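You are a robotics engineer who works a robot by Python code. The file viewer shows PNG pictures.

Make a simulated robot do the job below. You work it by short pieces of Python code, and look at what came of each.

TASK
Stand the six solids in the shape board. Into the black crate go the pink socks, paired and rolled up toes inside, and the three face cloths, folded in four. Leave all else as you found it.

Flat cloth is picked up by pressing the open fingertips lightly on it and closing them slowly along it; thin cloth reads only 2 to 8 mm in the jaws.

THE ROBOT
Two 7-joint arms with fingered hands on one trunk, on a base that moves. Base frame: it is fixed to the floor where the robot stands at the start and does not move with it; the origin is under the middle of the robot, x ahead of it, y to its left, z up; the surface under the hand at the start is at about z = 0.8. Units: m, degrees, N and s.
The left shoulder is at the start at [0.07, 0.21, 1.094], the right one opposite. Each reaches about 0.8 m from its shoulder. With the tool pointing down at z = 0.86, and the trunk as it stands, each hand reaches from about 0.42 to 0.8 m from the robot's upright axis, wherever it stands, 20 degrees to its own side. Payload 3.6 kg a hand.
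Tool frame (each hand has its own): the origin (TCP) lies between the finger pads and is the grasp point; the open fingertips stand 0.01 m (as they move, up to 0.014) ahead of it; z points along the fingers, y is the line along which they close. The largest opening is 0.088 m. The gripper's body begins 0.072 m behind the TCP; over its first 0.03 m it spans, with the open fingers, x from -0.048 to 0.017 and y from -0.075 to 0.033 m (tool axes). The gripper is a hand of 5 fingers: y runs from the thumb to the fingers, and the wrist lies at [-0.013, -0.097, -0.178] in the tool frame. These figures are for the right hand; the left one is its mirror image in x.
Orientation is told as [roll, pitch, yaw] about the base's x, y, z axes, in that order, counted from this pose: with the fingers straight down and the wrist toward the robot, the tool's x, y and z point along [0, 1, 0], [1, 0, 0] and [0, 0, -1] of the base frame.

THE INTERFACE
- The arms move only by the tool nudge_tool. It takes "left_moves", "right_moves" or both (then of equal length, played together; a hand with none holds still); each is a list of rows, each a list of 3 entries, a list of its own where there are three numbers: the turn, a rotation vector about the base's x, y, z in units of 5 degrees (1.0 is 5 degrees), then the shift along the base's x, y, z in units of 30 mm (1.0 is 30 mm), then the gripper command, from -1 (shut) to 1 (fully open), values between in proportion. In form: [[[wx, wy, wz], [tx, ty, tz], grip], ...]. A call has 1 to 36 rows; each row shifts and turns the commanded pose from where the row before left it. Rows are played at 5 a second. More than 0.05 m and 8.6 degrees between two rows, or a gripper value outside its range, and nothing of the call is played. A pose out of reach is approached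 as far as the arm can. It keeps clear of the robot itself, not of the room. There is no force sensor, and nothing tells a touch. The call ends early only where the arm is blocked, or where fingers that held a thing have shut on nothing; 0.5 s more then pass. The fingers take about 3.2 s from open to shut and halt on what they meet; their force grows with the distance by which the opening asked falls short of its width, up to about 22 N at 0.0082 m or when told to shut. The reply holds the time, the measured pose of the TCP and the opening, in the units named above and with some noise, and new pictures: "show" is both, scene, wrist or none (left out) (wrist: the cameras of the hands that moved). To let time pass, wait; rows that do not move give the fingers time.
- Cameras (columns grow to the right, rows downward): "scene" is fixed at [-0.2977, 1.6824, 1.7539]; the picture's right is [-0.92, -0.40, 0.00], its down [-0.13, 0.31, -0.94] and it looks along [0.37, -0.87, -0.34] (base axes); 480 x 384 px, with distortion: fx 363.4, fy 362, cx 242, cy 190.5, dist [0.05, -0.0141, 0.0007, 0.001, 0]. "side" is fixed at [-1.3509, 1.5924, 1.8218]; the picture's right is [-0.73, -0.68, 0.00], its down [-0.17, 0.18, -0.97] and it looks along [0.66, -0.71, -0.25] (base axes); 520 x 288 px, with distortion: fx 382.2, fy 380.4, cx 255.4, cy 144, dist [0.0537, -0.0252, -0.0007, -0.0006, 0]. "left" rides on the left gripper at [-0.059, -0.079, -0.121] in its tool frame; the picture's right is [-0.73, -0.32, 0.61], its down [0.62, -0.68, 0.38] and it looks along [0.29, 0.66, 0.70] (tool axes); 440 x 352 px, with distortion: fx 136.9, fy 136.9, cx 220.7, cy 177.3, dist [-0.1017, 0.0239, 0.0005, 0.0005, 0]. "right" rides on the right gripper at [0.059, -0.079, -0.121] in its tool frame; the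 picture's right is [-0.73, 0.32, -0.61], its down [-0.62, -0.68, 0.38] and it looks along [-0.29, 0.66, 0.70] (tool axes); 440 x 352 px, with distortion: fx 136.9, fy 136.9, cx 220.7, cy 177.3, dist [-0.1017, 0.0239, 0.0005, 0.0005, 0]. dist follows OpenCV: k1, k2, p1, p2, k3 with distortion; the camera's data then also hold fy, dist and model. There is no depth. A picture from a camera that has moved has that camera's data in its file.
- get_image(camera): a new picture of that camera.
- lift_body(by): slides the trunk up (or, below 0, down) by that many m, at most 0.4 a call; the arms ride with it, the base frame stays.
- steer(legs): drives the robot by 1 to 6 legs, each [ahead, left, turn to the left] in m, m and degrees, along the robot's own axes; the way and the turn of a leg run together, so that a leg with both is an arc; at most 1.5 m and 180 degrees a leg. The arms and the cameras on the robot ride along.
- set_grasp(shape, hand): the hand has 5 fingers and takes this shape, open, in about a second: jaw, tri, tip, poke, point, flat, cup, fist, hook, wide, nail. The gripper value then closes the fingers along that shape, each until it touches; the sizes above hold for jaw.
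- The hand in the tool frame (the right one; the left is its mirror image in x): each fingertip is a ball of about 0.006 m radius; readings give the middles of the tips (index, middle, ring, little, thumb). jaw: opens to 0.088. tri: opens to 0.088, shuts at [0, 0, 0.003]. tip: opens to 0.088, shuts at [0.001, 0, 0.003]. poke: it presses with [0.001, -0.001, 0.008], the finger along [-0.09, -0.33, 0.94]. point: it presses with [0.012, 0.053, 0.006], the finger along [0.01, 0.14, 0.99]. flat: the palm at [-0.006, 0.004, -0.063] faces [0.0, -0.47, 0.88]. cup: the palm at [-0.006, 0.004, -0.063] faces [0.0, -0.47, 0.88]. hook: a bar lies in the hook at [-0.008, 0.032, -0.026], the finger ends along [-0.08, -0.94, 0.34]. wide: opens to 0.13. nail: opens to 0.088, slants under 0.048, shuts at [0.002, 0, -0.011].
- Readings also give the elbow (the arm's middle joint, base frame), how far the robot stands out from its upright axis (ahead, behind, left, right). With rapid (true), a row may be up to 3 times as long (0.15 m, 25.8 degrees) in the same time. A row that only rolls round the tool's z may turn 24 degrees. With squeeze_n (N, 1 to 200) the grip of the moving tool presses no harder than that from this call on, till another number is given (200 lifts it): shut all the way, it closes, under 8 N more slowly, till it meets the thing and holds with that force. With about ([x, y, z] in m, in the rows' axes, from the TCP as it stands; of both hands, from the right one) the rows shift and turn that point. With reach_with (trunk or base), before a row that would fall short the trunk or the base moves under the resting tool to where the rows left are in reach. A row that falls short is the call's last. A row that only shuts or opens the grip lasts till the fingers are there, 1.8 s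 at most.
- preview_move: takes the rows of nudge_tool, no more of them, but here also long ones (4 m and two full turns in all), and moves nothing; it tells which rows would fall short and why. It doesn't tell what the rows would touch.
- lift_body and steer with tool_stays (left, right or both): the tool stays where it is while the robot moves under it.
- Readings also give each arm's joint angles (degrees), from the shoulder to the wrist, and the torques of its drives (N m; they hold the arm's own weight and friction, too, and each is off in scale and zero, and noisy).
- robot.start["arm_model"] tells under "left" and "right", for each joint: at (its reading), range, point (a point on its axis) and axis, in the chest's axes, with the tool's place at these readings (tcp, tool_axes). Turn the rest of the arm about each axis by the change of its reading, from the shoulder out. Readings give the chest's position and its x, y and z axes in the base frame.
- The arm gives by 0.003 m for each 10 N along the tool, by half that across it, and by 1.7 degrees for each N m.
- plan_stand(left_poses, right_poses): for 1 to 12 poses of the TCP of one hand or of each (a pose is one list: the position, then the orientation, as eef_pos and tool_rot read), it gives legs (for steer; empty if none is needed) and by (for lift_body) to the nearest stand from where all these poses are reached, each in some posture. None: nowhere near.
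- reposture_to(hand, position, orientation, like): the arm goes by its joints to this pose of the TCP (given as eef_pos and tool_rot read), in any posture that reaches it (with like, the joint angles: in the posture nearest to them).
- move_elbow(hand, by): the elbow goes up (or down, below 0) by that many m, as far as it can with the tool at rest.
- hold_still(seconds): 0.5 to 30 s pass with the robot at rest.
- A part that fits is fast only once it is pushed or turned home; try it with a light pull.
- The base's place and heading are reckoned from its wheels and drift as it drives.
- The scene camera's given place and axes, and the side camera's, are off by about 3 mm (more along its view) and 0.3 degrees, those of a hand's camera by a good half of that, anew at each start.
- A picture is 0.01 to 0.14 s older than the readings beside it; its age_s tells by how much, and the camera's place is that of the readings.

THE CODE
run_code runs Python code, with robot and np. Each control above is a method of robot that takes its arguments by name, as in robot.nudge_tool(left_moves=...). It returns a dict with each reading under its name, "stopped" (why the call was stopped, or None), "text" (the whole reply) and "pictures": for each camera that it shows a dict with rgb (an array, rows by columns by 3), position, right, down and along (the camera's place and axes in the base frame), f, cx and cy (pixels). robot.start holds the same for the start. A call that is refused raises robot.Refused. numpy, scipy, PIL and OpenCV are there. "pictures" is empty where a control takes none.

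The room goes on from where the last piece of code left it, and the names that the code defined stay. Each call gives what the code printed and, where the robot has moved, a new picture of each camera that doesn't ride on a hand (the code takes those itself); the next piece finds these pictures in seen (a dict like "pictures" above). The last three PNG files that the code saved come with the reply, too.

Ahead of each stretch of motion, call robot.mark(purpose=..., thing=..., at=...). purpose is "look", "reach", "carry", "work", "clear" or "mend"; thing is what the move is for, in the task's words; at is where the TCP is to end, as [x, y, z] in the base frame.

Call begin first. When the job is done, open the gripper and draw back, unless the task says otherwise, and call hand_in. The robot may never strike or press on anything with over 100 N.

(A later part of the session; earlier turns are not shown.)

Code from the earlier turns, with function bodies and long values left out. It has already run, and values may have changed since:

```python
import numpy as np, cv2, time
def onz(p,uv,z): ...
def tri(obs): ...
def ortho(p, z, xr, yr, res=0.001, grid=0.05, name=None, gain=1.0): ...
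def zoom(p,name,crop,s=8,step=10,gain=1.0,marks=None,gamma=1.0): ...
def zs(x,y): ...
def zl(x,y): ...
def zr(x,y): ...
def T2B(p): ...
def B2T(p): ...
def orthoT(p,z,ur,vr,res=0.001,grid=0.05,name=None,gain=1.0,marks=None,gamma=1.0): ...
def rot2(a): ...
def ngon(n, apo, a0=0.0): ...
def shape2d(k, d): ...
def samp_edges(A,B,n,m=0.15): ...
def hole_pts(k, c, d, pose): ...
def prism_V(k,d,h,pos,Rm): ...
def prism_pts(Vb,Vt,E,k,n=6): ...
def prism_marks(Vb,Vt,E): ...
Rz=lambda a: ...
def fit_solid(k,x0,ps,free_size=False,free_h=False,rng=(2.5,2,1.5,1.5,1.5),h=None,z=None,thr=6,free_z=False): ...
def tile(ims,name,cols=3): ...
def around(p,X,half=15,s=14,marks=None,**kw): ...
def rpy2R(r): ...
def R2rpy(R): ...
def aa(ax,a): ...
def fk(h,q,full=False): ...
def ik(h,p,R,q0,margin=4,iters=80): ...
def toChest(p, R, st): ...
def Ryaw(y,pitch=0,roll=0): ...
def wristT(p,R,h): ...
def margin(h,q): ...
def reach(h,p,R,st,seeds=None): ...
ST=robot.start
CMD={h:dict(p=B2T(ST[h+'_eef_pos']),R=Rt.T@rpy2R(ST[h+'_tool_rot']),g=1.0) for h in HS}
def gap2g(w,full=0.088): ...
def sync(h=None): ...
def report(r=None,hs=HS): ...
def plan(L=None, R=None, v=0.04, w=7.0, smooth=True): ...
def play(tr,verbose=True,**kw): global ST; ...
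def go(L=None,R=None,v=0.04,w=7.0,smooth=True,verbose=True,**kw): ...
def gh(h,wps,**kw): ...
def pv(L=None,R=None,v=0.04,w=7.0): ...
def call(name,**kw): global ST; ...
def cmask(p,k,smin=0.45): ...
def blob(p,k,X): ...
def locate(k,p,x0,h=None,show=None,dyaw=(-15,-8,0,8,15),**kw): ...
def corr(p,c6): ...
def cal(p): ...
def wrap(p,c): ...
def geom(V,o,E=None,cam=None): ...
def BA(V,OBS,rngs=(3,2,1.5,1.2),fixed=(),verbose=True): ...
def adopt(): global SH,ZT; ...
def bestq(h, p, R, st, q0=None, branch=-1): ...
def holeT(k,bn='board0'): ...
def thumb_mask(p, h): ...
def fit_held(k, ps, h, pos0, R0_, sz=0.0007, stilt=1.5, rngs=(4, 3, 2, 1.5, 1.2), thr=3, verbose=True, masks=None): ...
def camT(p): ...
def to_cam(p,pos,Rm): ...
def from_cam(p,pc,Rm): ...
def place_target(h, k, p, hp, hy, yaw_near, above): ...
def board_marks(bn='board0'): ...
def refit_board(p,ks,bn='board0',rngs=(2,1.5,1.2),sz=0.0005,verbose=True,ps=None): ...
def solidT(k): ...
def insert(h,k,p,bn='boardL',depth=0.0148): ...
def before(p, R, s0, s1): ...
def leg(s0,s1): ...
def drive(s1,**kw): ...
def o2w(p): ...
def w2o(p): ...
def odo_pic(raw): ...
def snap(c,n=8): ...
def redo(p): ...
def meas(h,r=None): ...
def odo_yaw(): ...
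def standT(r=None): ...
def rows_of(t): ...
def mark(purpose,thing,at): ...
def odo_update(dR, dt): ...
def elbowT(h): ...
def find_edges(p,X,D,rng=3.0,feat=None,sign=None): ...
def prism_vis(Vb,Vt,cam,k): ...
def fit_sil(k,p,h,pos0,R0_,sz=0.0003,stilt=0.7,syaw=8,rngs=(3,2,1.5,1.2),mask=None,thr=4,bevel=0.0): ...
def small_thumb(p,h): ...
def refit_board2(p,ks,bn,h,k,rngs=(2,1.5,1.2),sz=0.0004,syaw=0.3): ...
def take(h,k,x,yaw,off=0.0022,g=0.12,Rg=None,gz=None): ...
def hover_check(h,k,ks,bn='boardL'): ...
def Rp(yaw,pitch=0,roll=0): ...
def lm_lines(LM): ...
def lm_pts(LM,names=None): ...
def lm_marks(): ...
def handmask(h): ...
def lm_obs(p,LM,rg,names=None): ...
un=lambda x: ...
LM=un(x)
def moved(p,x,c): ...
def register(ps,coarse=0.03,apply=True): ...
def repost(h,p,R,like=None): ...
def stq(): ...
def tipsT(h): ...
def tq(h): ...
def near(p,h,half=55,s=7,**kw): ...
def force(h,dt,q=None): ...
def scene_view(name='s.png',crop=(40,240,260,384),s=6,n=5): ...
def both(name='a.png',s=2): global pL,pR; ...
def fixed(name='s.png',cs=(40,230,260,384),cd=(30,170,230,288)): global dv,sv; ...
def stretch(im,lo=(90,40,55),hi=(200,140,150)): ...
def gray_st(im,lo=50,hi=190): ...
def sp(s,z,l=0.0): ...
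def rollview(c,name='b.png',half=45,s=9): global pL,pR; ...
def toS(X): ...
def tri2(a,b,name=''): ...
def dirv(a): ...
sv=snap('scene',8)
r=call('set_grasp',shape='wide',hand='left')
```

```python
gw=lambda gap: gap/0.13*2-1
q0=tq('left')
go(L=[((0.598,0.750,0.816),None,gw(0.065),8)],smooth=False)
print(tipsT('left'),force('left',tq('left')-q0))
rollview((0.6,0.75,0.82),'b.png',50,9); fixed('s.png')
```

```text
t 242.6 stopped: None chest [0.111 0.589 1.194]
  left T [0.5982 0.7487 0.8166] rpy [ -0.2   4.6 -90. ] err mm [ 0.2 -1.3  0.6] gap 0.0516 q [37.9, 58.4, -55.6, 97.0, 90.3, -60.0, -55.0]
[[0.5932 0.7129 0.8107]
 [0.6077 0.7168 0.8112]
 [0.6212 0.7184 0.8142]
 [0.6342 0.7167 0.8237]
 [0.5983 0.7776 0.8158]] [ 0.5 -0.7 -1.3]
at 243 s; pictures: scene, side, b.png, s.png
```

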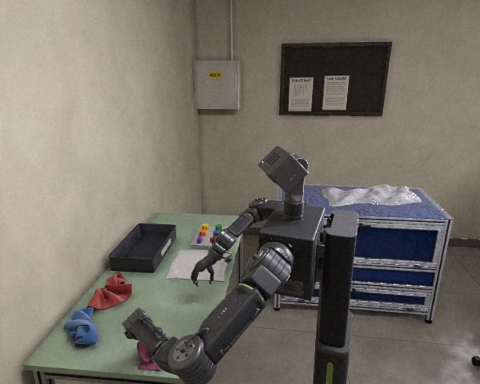

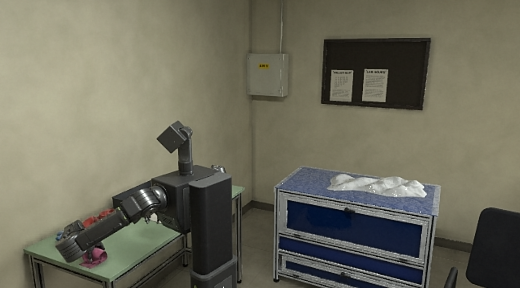

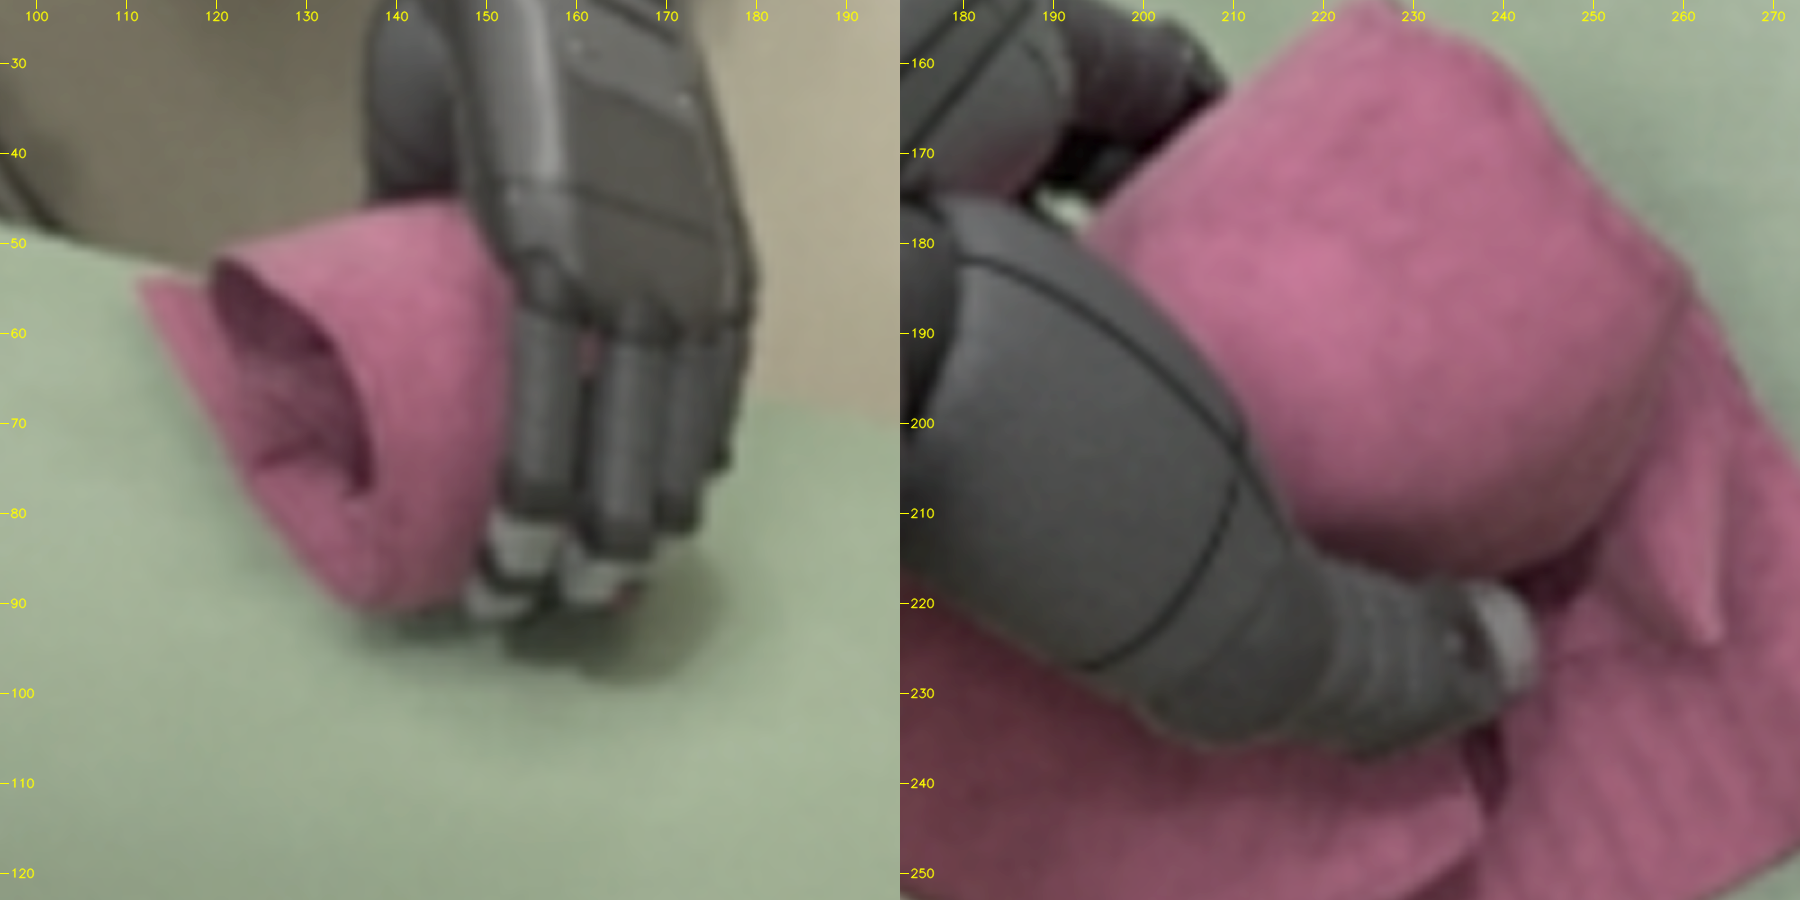

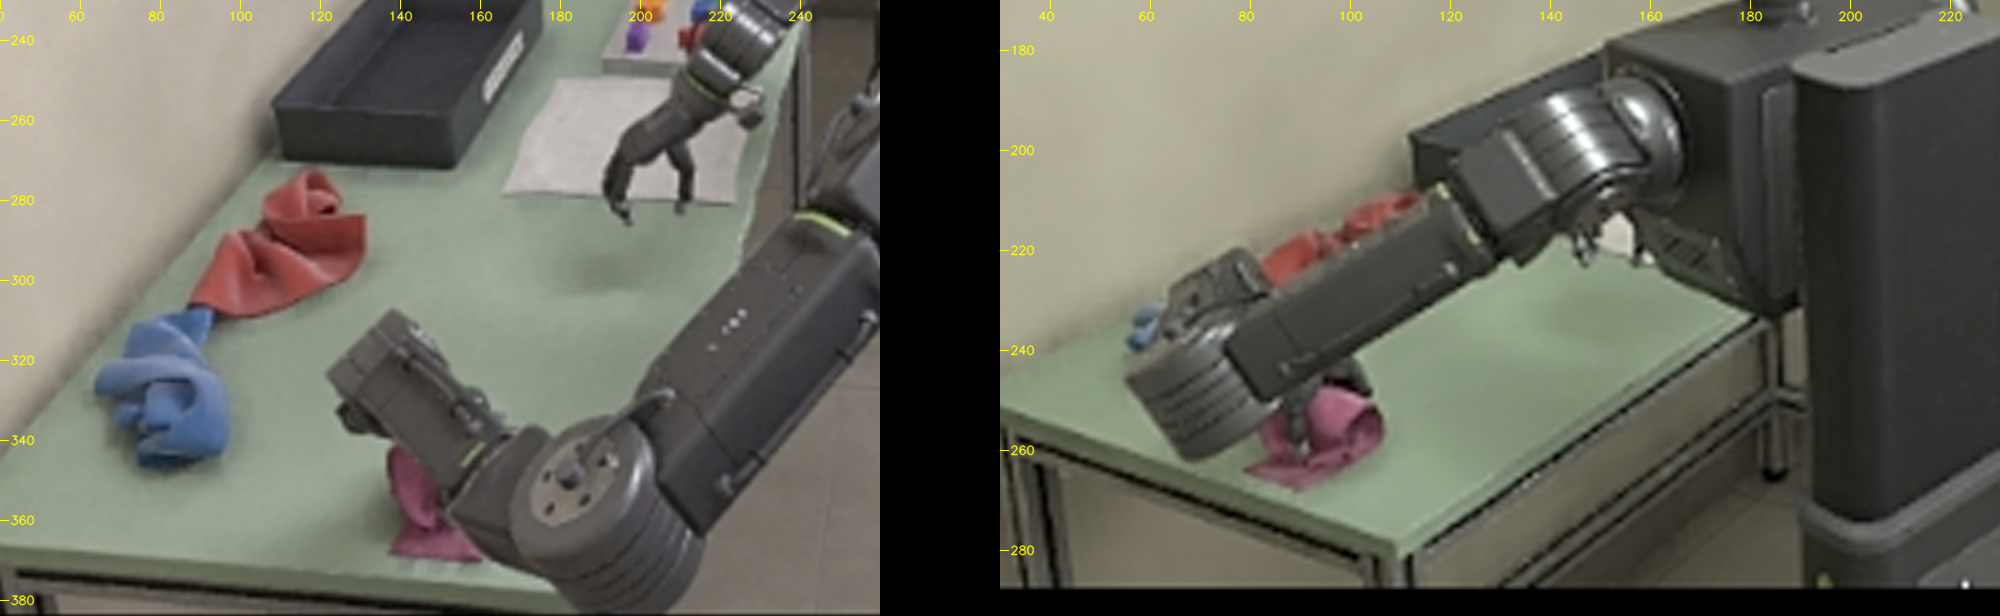

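```python
go(L=[((0.598,0.750,0.8165),None,-0.45,5),(None,None,None,1)],smooth=False)
print(tipsT('left'),force('left',tq('left')-q0))
rollview((0.6,0.75,0.82),'b.png',50,9)
```

```text
t 246.2 stopped: None chest [0.111 0.589 1.194]
  left T [0.5982 0.7487 0.8165] rpy [ -0.2   4.6 -90. ] err mm [ 0.2 -1.3 -0. ] gap 0.0248 q [37.9, 58.4, -55.6, 97.0, 90.3, -60.1, -55.0]
[[0.5937 0.731  0.8128]
 [0.6071 0.7319 0.812 ]
 [0.6209 0.7347 0.8144]
 [0.6344 0.7316 0.8248]
 [0.5971 0.7656 0.816 ]] [ 0.5 -0.8 -1.4]
at 246 s; pictures: scene, side, b.png
```

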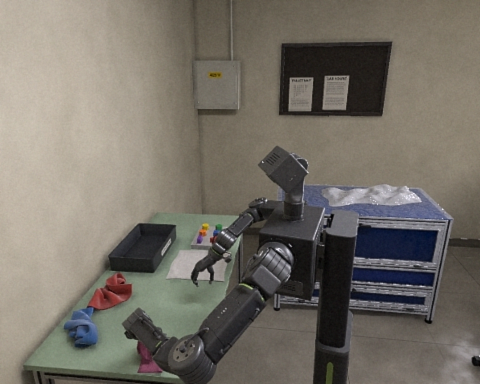

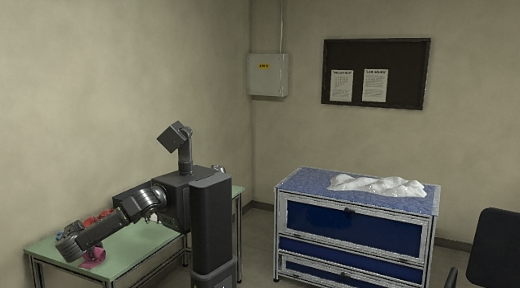

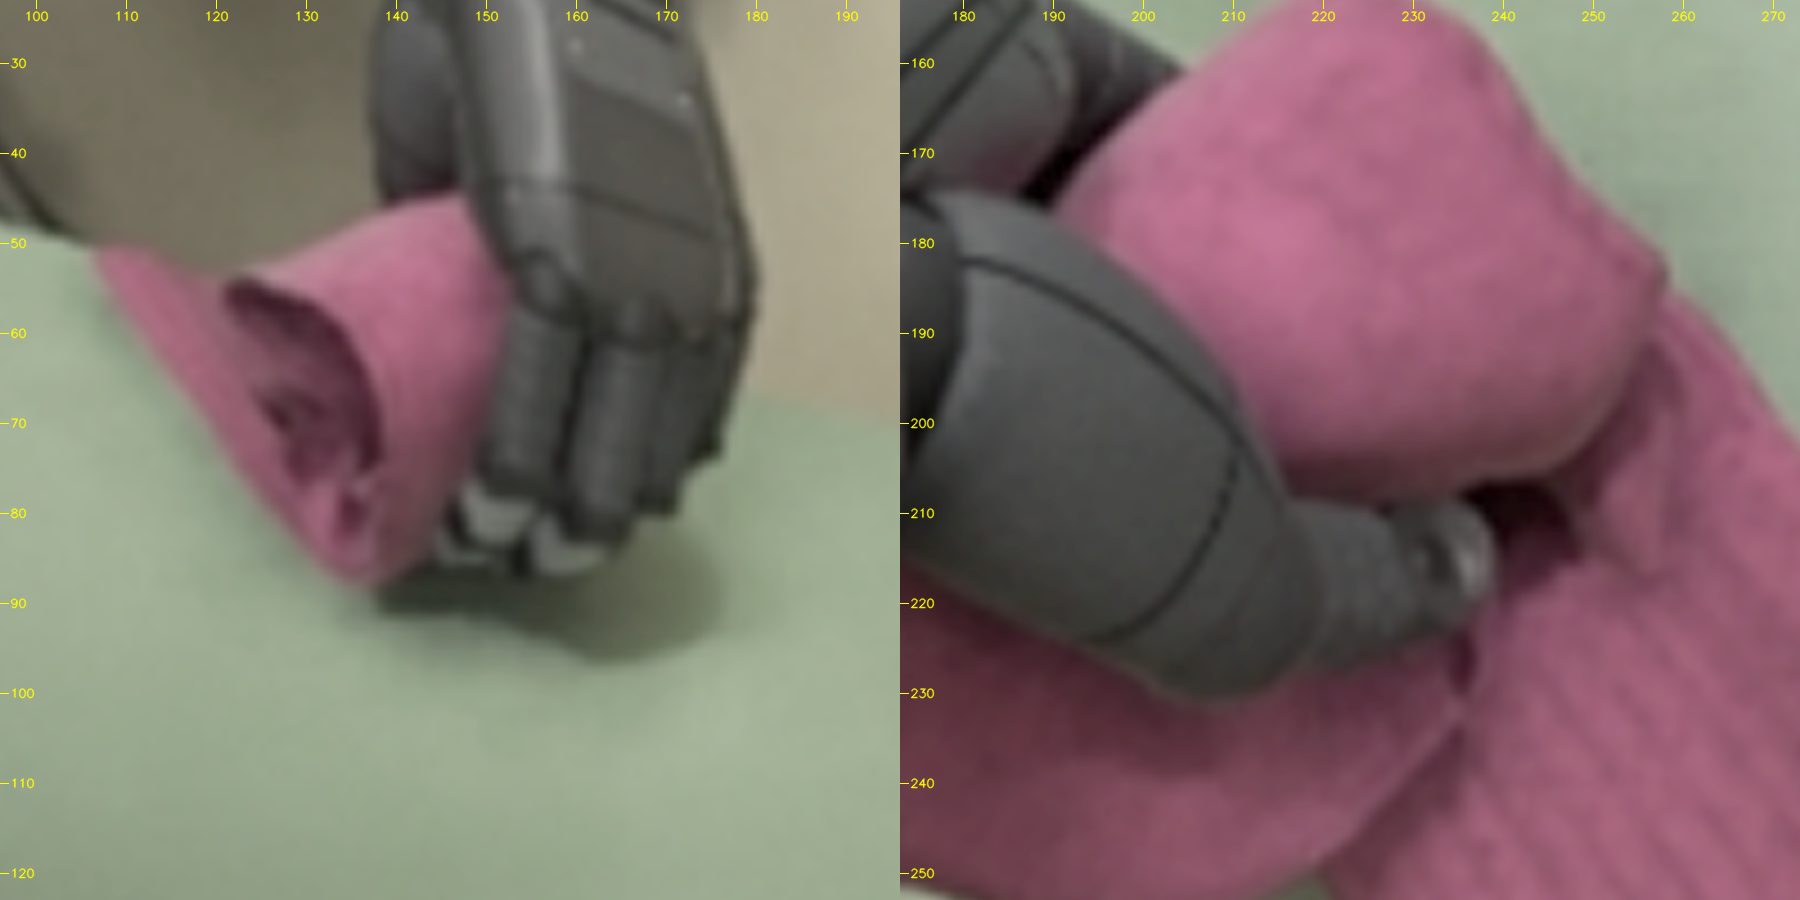

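```python
go(L=[(None,None,-0.62,2)],smooth=False,verbose=False)
mark('carry','pink socks',(0.598,0.75,0.90))
go(L=[((0.598,0.750,0.845),None,None,0.01),((0.598,0.745,0.90),None,None,0.02)])
print(tipsT('left'))
rollview((0.6,0.75,0.88),'b.png',60,7); fixed('s.png')
```

```text
t 250.4 stopped: None chest [0.112 0.589 1.194]
  left T [0.5981 0.7438 0.8996] rpy [ -0.2   4.6 -90. ] err mm [ 0.1 -1.2 -0.4] gap 0.0192 q [44.2, 62.0, -51.7, 105.1, 93.1, -68.2, -46.9]
[[0.5928 0.7269 0.8956]
 [0.6077 0.727  0.8951]
 [0.6214 0.7328 0.8963]
 [0.6342 0.7311 0.9095]
 [0.5982 0.7601 0.8978]]
at 251 s; pictures: scene, side, b.png, s.png
```

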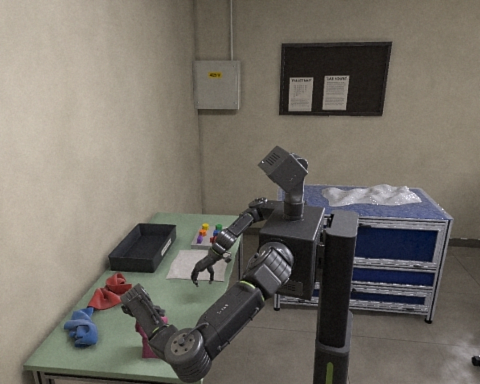

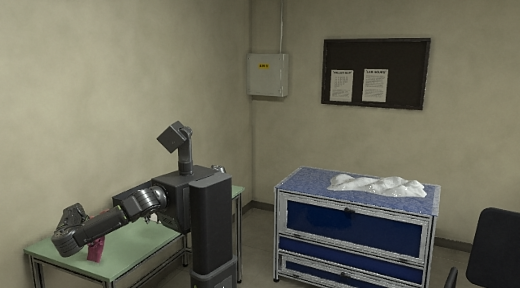

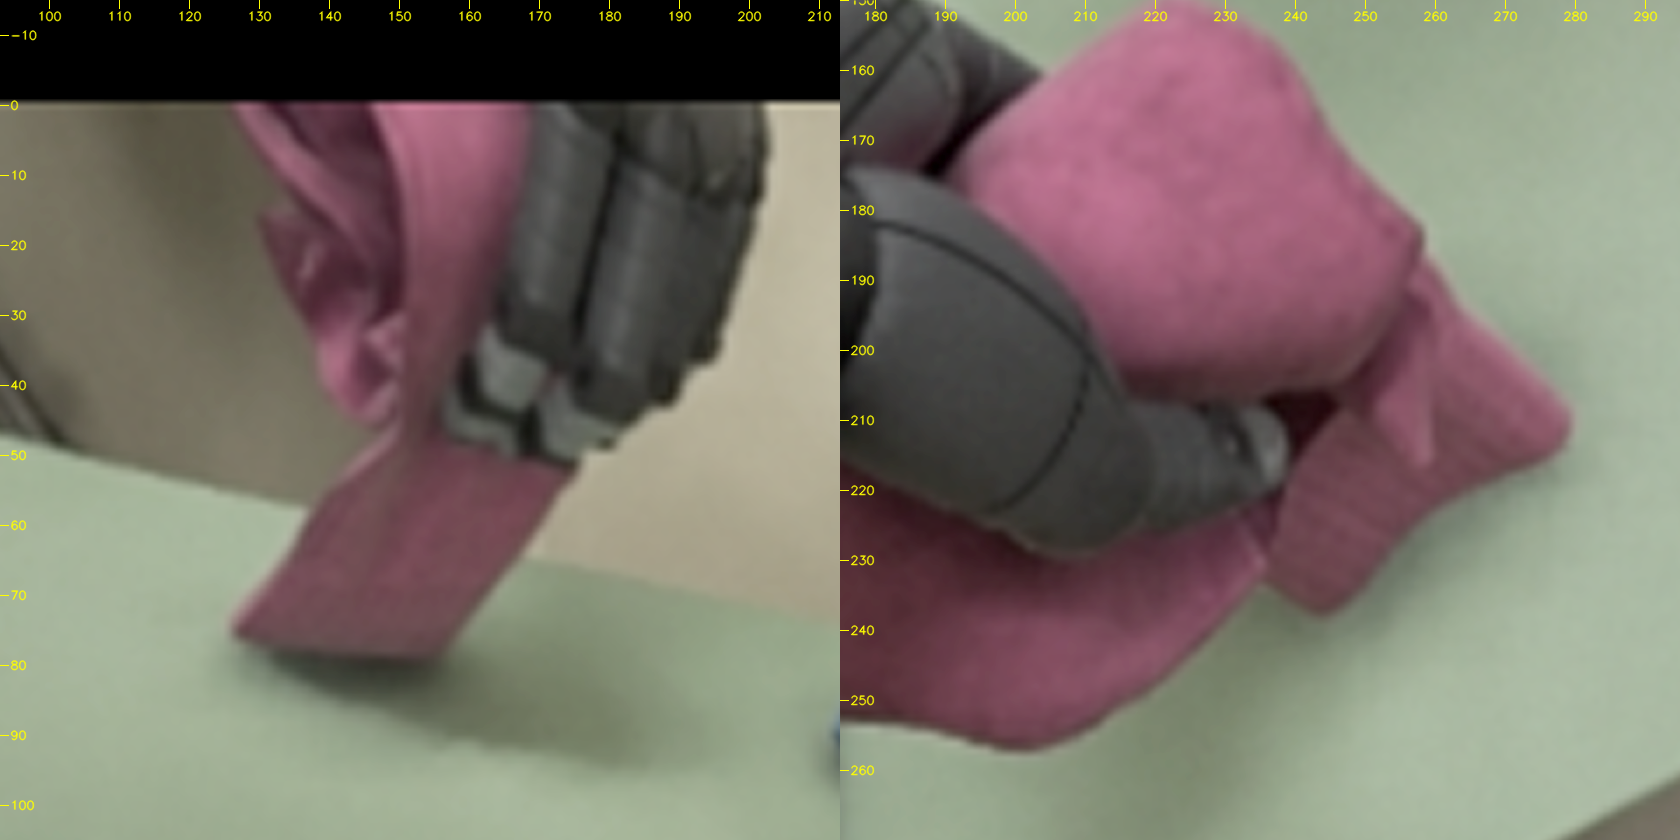

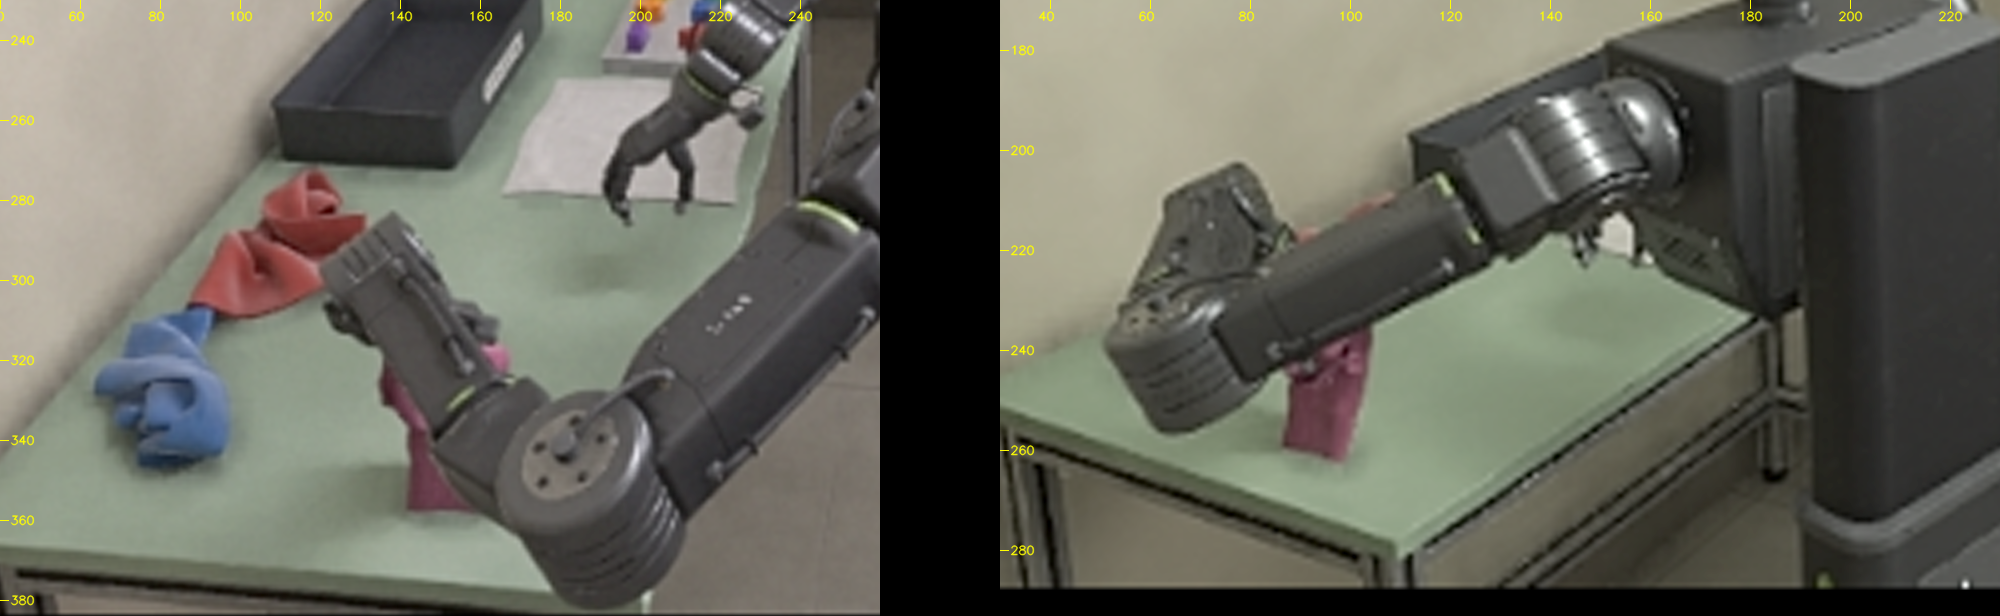

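```python
print(robot.start['chest position'], ST['chest position'], [ (k,v) for k,v in ST.items() if 'stand' in k or 'out' in k])
import time
keys=[('left',(0.855,0.20,0.82),Rp(0,5)),('left',(0.76,0.20,0.94),Rp(-10,0)),
('left',(0.705,0.28,0.81),Rp(-10,0)),('right',(0.705,0.045,0.81),Rp(10,0)),
('left',(0.71,0.28,0.95),Rp(0,-10)),('right',(0.71,0.045,0.95),Rp(0,-10)),
('left',(0.58,0.28,0.825),Rp(0,-25)),('right',(0.58,0.045,0.825),Rp(0,-25)),
('right',(0.61,0.28,0.81),Rp(90,0)),('left',(0.70,0.28,0.81),Rp(-90,0)),('right',(0.61,0.15,0.825),Rp(90,-25)),('left',(0.70,0.15,0.825),Rp(-90,20)),
('right',(0.95,-0.045,0.82),Rp(0,-10))]
t=time.time()
for st in [(0.15,0.2,0,1.194),(0.2,0.2,0,1.194),(0.2,0.2,0,1.25),(0.2,0.3,0,1.194),(0.17,0.25,-8,1.194)]:
    print(st,[int(bestq(h,np.array(p),R,st)[0]) for h,p,R in keys],round(time.time()-t))
```

```text
[0.0018, 0.0018, 1.0936] [-0.0584, 0.5971, 1.1936] [("left joints allow a turn about the tool's z of", [90.0, -80.0]), ('stands out', [0.51, 0.27, 0.55, 0.48])]
(0.15, 0.2, 0, 1.194) [-99, 26, 28, 28, 16, 15, 16, 15, 25, 25, 25, 15, -99] 0
(0.2, 0.2, 0, 1.194) [25, 26, 26, 25, 15, 15, 15, 8, 25, 25, 25, 25, 21] 1
(0.2, 0.2, 0, 1.25) [16, 28, 26, 26, 15, 15, 25, 15, 31, 25, 25, 25, -99] 1
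(0.2, 0.3, 0, 1.194) [-99, 17, 21, 28, 15, 15, 16, 8, 29, 25, 25, 8, -99] 2
(0.17, 0.25, -8, 1.194) [22, 26, 25, 26, 15, 26, 15, 15, 25, 25, 25, 25, -99] 2
at 251 s; pictures: none, as the robot has not moved
```

```python
s0=standT(); s1=np.array([0.195,0.20,0.0])
pl,Rl=before((0.70,0.25,0.945),Rp(-12,5),s0,s1); pr,Rr=before((0.675,0.02,0.92),Rp(10,0),s0,s1)
print(pl,pr)
r=pv(L=[(pl,Rl,None)],R=[(pr,Rr,None)])
if 'every row is in reach' in r['text']:
    mark('carry','pink socks',(0.855,0.20,0.825))
    go(L=[(pl,Rl,None)],R=[(pr,Rr,None)],v=0.03,w=6)
    drive(s1)
    pL=snap('left');pR=snap('right');register([pL,pR]); pL,pR=redo(pL),redo(pR)
    print(standT()); report()
    tile([zoom(p,None,(0,0,440,352),2,40,gamma=0.8,marks=lm_marks()) for p in (pL,pR)],'a.png',2); fixed('s.png')
```

```text
[0.6104 0.5554 0.945 ] [0.5432 0.3341 0.92  ]
10 rows: every row is in reach
left fingertips at the last pose, as now bent (base frame): [[0.455, 0.678, 0.941], [0.456, 0.692, 0.941], [0.453, 0.707, 0.943], [0.457, 0.719, 0.955], [0.422, 0.688, 0.944]]
right fingertips at the last pose, as now bent (base frame): [[0.455, 0.468, 0.917], [0.459, 0.454, 0.916], [0.463, 0.44, 0.919], [0.468, 0.428, 0.93], [0.406, 0.45, 0.917]]
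t 254.5 stopped: None chest [0.112 0.588 1.192]
  left T [0.6099 0.5535 0.9452] rpy [  0.3   4.7 -22.7] err mm [-0.5 -1.9  0.2] gap 0.0192 q [72.6, 34.4, -81.0, 112.6, 46.7, -81.1, 66.3]
  right T [0.5426 0.335  0.9199] rpy [ 0.3  0.2 -0.7] err mm [-0.6  1.  -0.1] gap 0.0384 q [70.5, 58.4, -86.4, 124.4, 41.4, -65.8, 64.3]
stand [ 0.1811  0.2039 -1.8022] None
t 268.5 stopped: None chest [0.185 0.192 1.192]
  left T [0.6907 0.2436 0.9456] rpy [  0.3   4.7 -13.1] err mm [0. 0. 0.] gap 0.0192 q [72.6, 34.5, -81.0, 112.7, 46.7, -81.1, 66.3]
  right T [0.6612 0.0166 0.9205] rpy [0.2 0.1 9. ] err mm [0. 0. 0.] gap 0.0384 q [70.6, 58.4, -86.4, 124.4, 41.4, -65.8, 64.3]
register dT [ 6.5737 -2.0654  0.    ] 0.048406889040059554 n [40, 44] rms 0.5898883307805376
ODO yaw 1.1461632079845914 stand [ 0.1877  0.2019 -1.7538]
[ 0.1877  0.2019 -1.7538]
t 268.5 stopped: None chest [0.185 0.192 1.192]
  left T [0.6972 0.242  0.9456] rpy [  0.3   4.7 -13.1] err mm [0. 0. 0.] gap 0.0192 q [72.6, 34.5, -81.0, 112.7, 46.7, -81.1, 66.3]
  right T [0.6679 0.0149 0.9205] rpy [0.2 0.1 9. ] err mm [0. 0. 0.] gap 0.0384 q [70.6, 58.4, -86.4, 124.4, 41.4, -65.8, 64.3]
at 270 s; pictures: scene, side, a.png, s.png
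```

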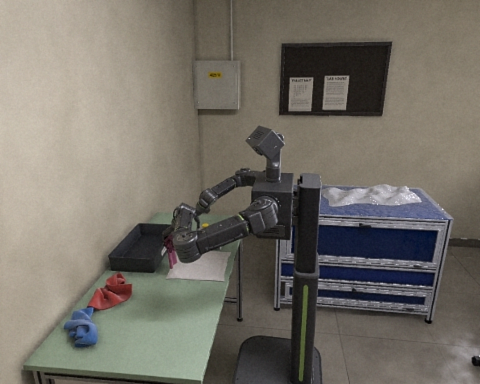

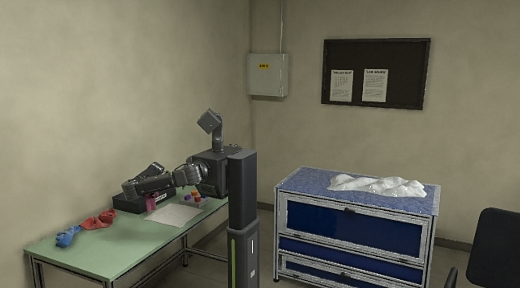

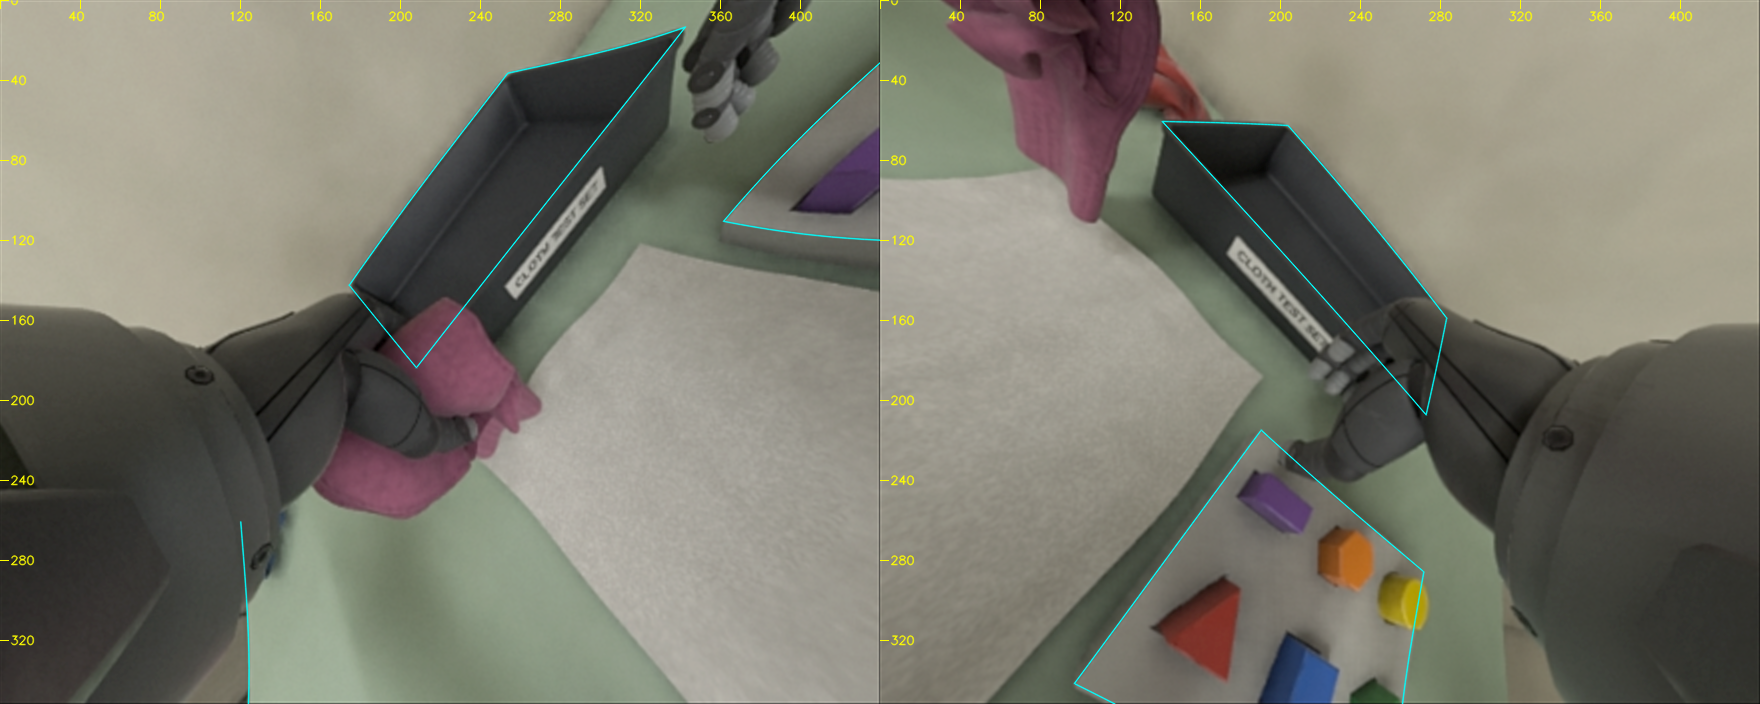

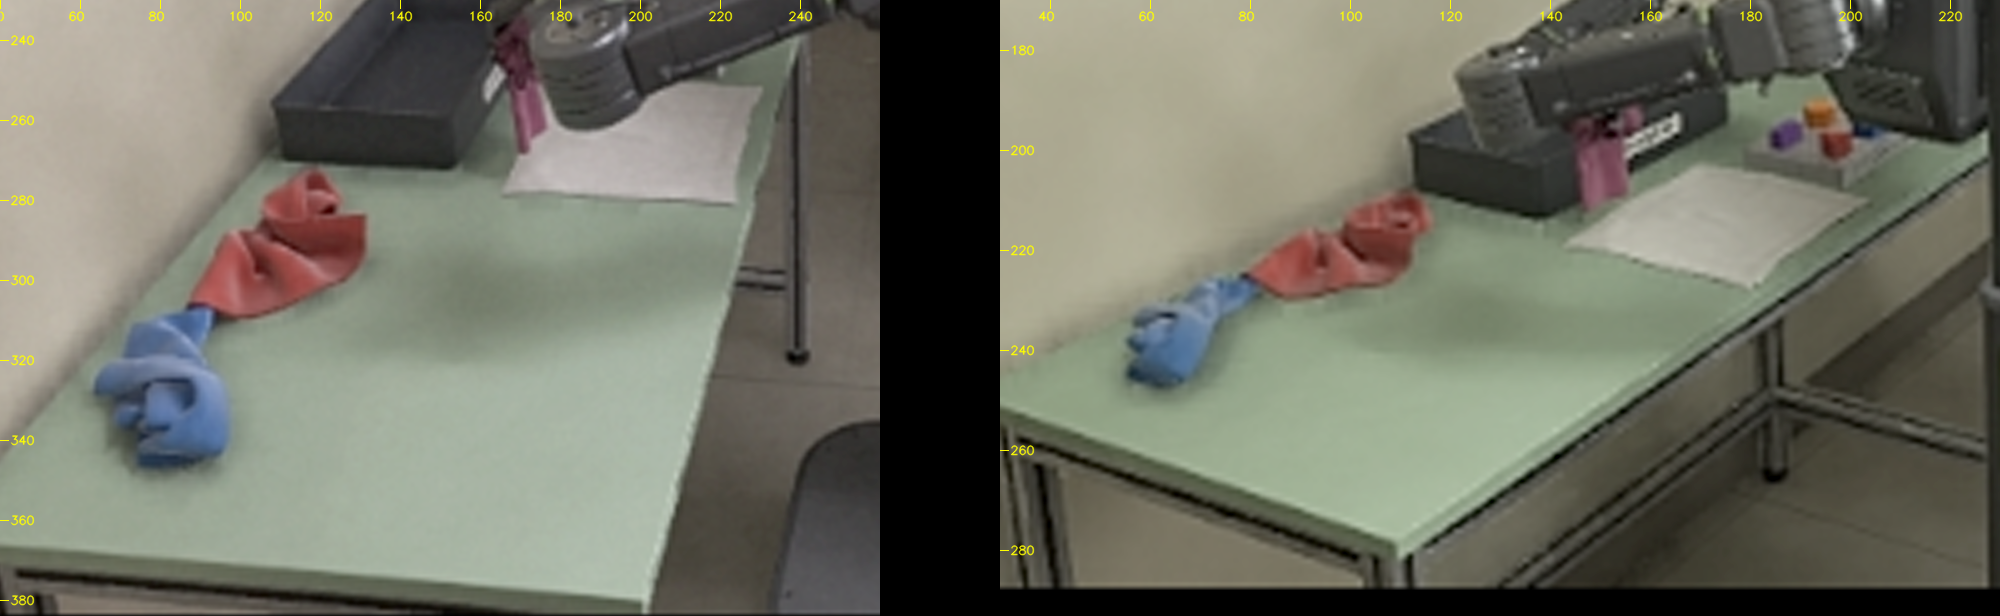

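```python
pL0,pR0=pL,pR
a=orthoT(pL,0.803,(0.40,1.05),(-0.15,0.36),0.0008,0.05,gamma=0.7); b=orthoT(pR,0.803,(0.40,1.05),(-0.15,0.36),0.0008,0.05,gamma=0.7); c=orthoT(sv,0.803,(0.40,1.05),(-0.15,0.36),0.0008,0.05,gamma=0.7)
tile([a,b,c],'a.png',3)
print(LM)
for pt in (5,10): pv(L=[((0.80,0.205,0.945),Rp(-3,pt),None),((0.865,0.198,0.93),Rp(0,pt),None),((0.865,0.198,0.824),None,None)])
```

```text
{'tab': array([ 0.4349, -0.014 ,  0.8303,  0.008 ]), 'brd': array([0.0806, 0.1206]), 'crate': array([0.909 , 0.0736, 0.0077, 0.1102, 0.1933, 0.8792])}
8 rows: every row is in reach
left fingertips at the last pose, as now bent (base frame): [[0.789, 0.407, 0.82], [0.785, 0.421, 0.82], [0.777, 0.433, 0.822], [0.775, 0.446, 0.834], [0.756, 0.404, 0.823]]
8 rows: every row is in reach
left fingertips at the last pose, as now bent (base frame): [[0.788, 0.407, 0.818], [0.785, 0.421, 0.818], [0.777, 0.433, 0.821], [0.776, 0.446, 0.833], [0.756, 0.404, 0.824]]
at 270 s; pictures: scene, side, a.png
```

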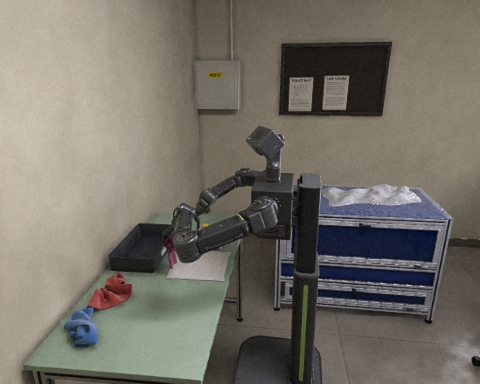

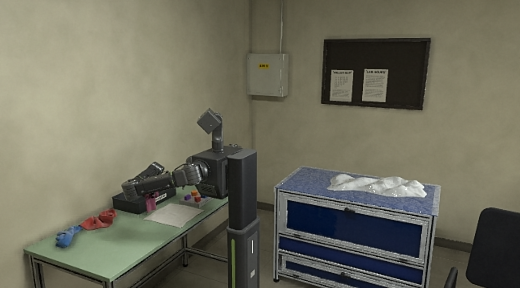

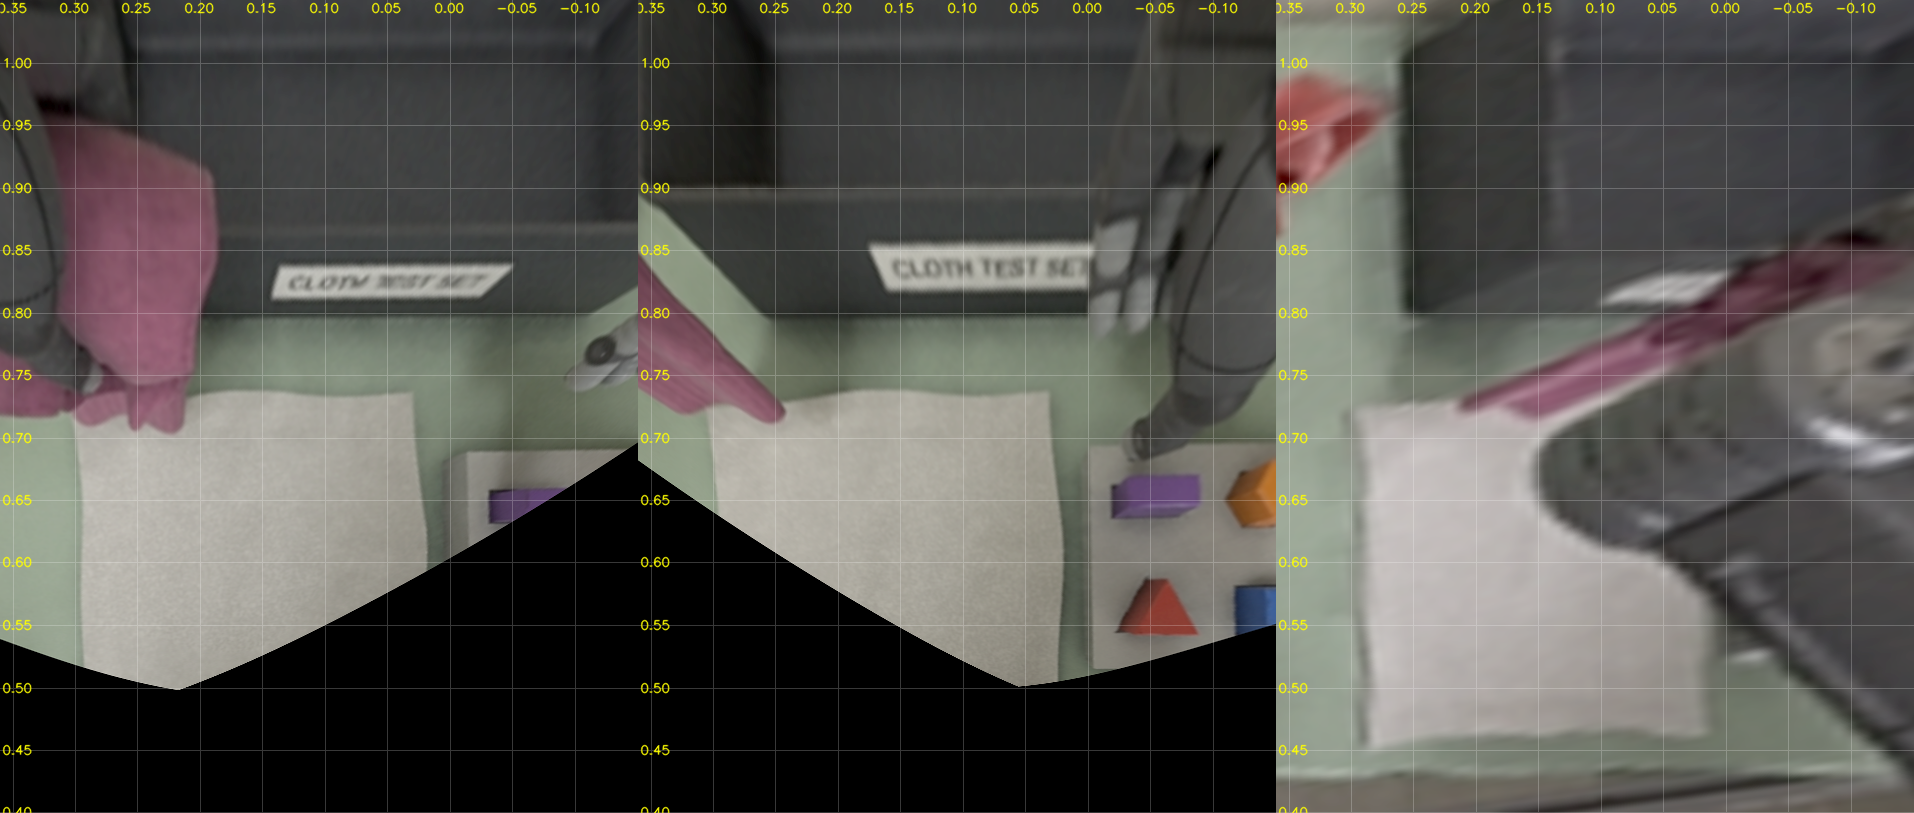

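```python
mark('carry','pink socks',(0.862,0.19,0.828))
q0=tq('left')
go(L=[((0.78,0.197,0.945),Rp(-3,8),None,0.03),((0.868,0.19,0.93),Rp(0,10),None,0.025),((0.868,0.19,0.87),None,None,0.015),((0.862,0.19,0.829),None,None,0.012)])
print(tipsT('left'))
both('a.png'); fixed('s.png',(90,200,200,290),(100,170,190,240))
```

```text
t 273.8 stopped: None chest [0.185 0.19  1.192]
  left T [0.8632 0.1881 0.8288] rpy [-0.1 10.1 -0.1] err mm [ 1.2 -1.9 -0.2] gap 0.0192 q [72.1, -3.6, -88.9, 31.1, 59.2, -55.4, 45.9]
[[0.8786 0.1832 0.823 ]
 [0.8795 0.1977 0.8227]
 [0.8738 0.2114 0.8245]
 [0.8768 0.2242 0.8375]
 [0.8468 0.1882 0.8286]]
at 274 s; pictures: scene, side, a.png, s.png
```

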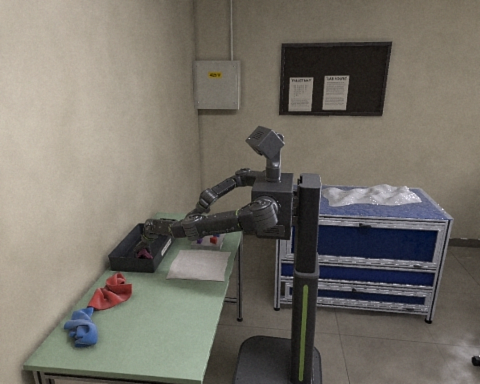

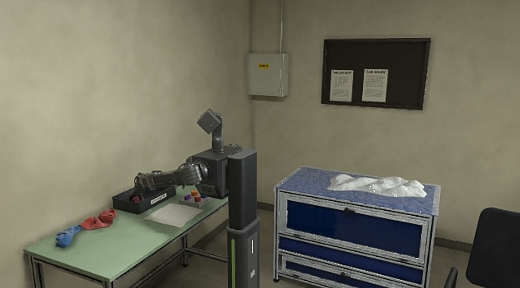

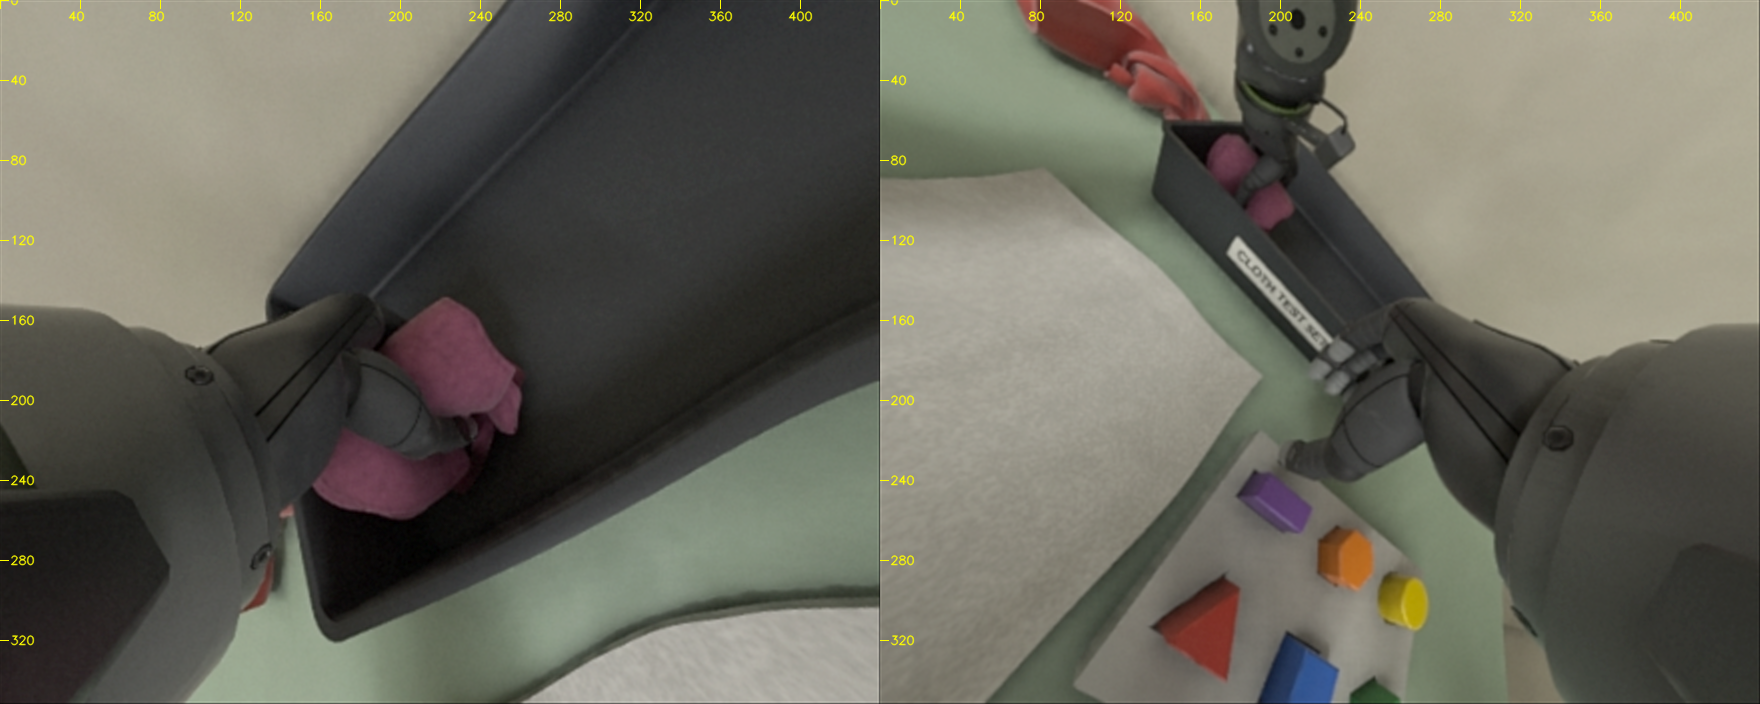

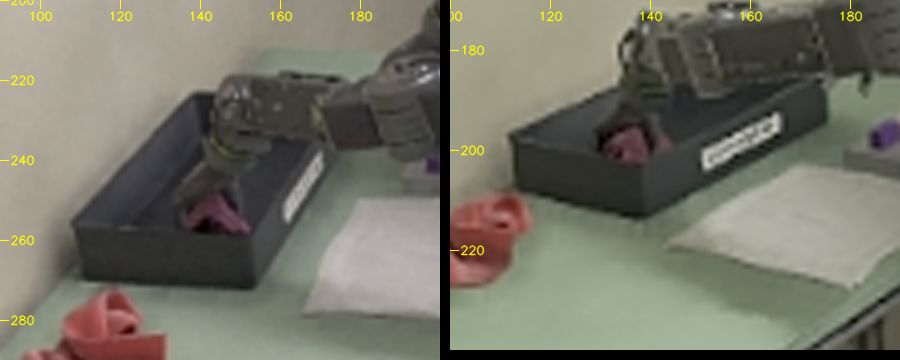

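```python
pL=snap('left',10); pR=snap('right',10); sv=snap('scene',12); dv=snap('side',12)
a=zoom(pL,None,(140,120,300,300),5,20,gain=1.6,gamma=0.6); b=zoom(pR,None,(150,45,240,135),10,10,gain=1.5,gamma=0.6)
tile([a,b],'a.png',2)
a=zoom(sv,None,(120,230,165,270),20,10,gain=1.5,gamma=0.7); b=zoom(dv,None,(115,180,160,220),20,10,gain=1.5,gamma=0.7)
tile([a,b],'b.png',2)
```

```text
at 274 s; pictures: a.png, b.png
```

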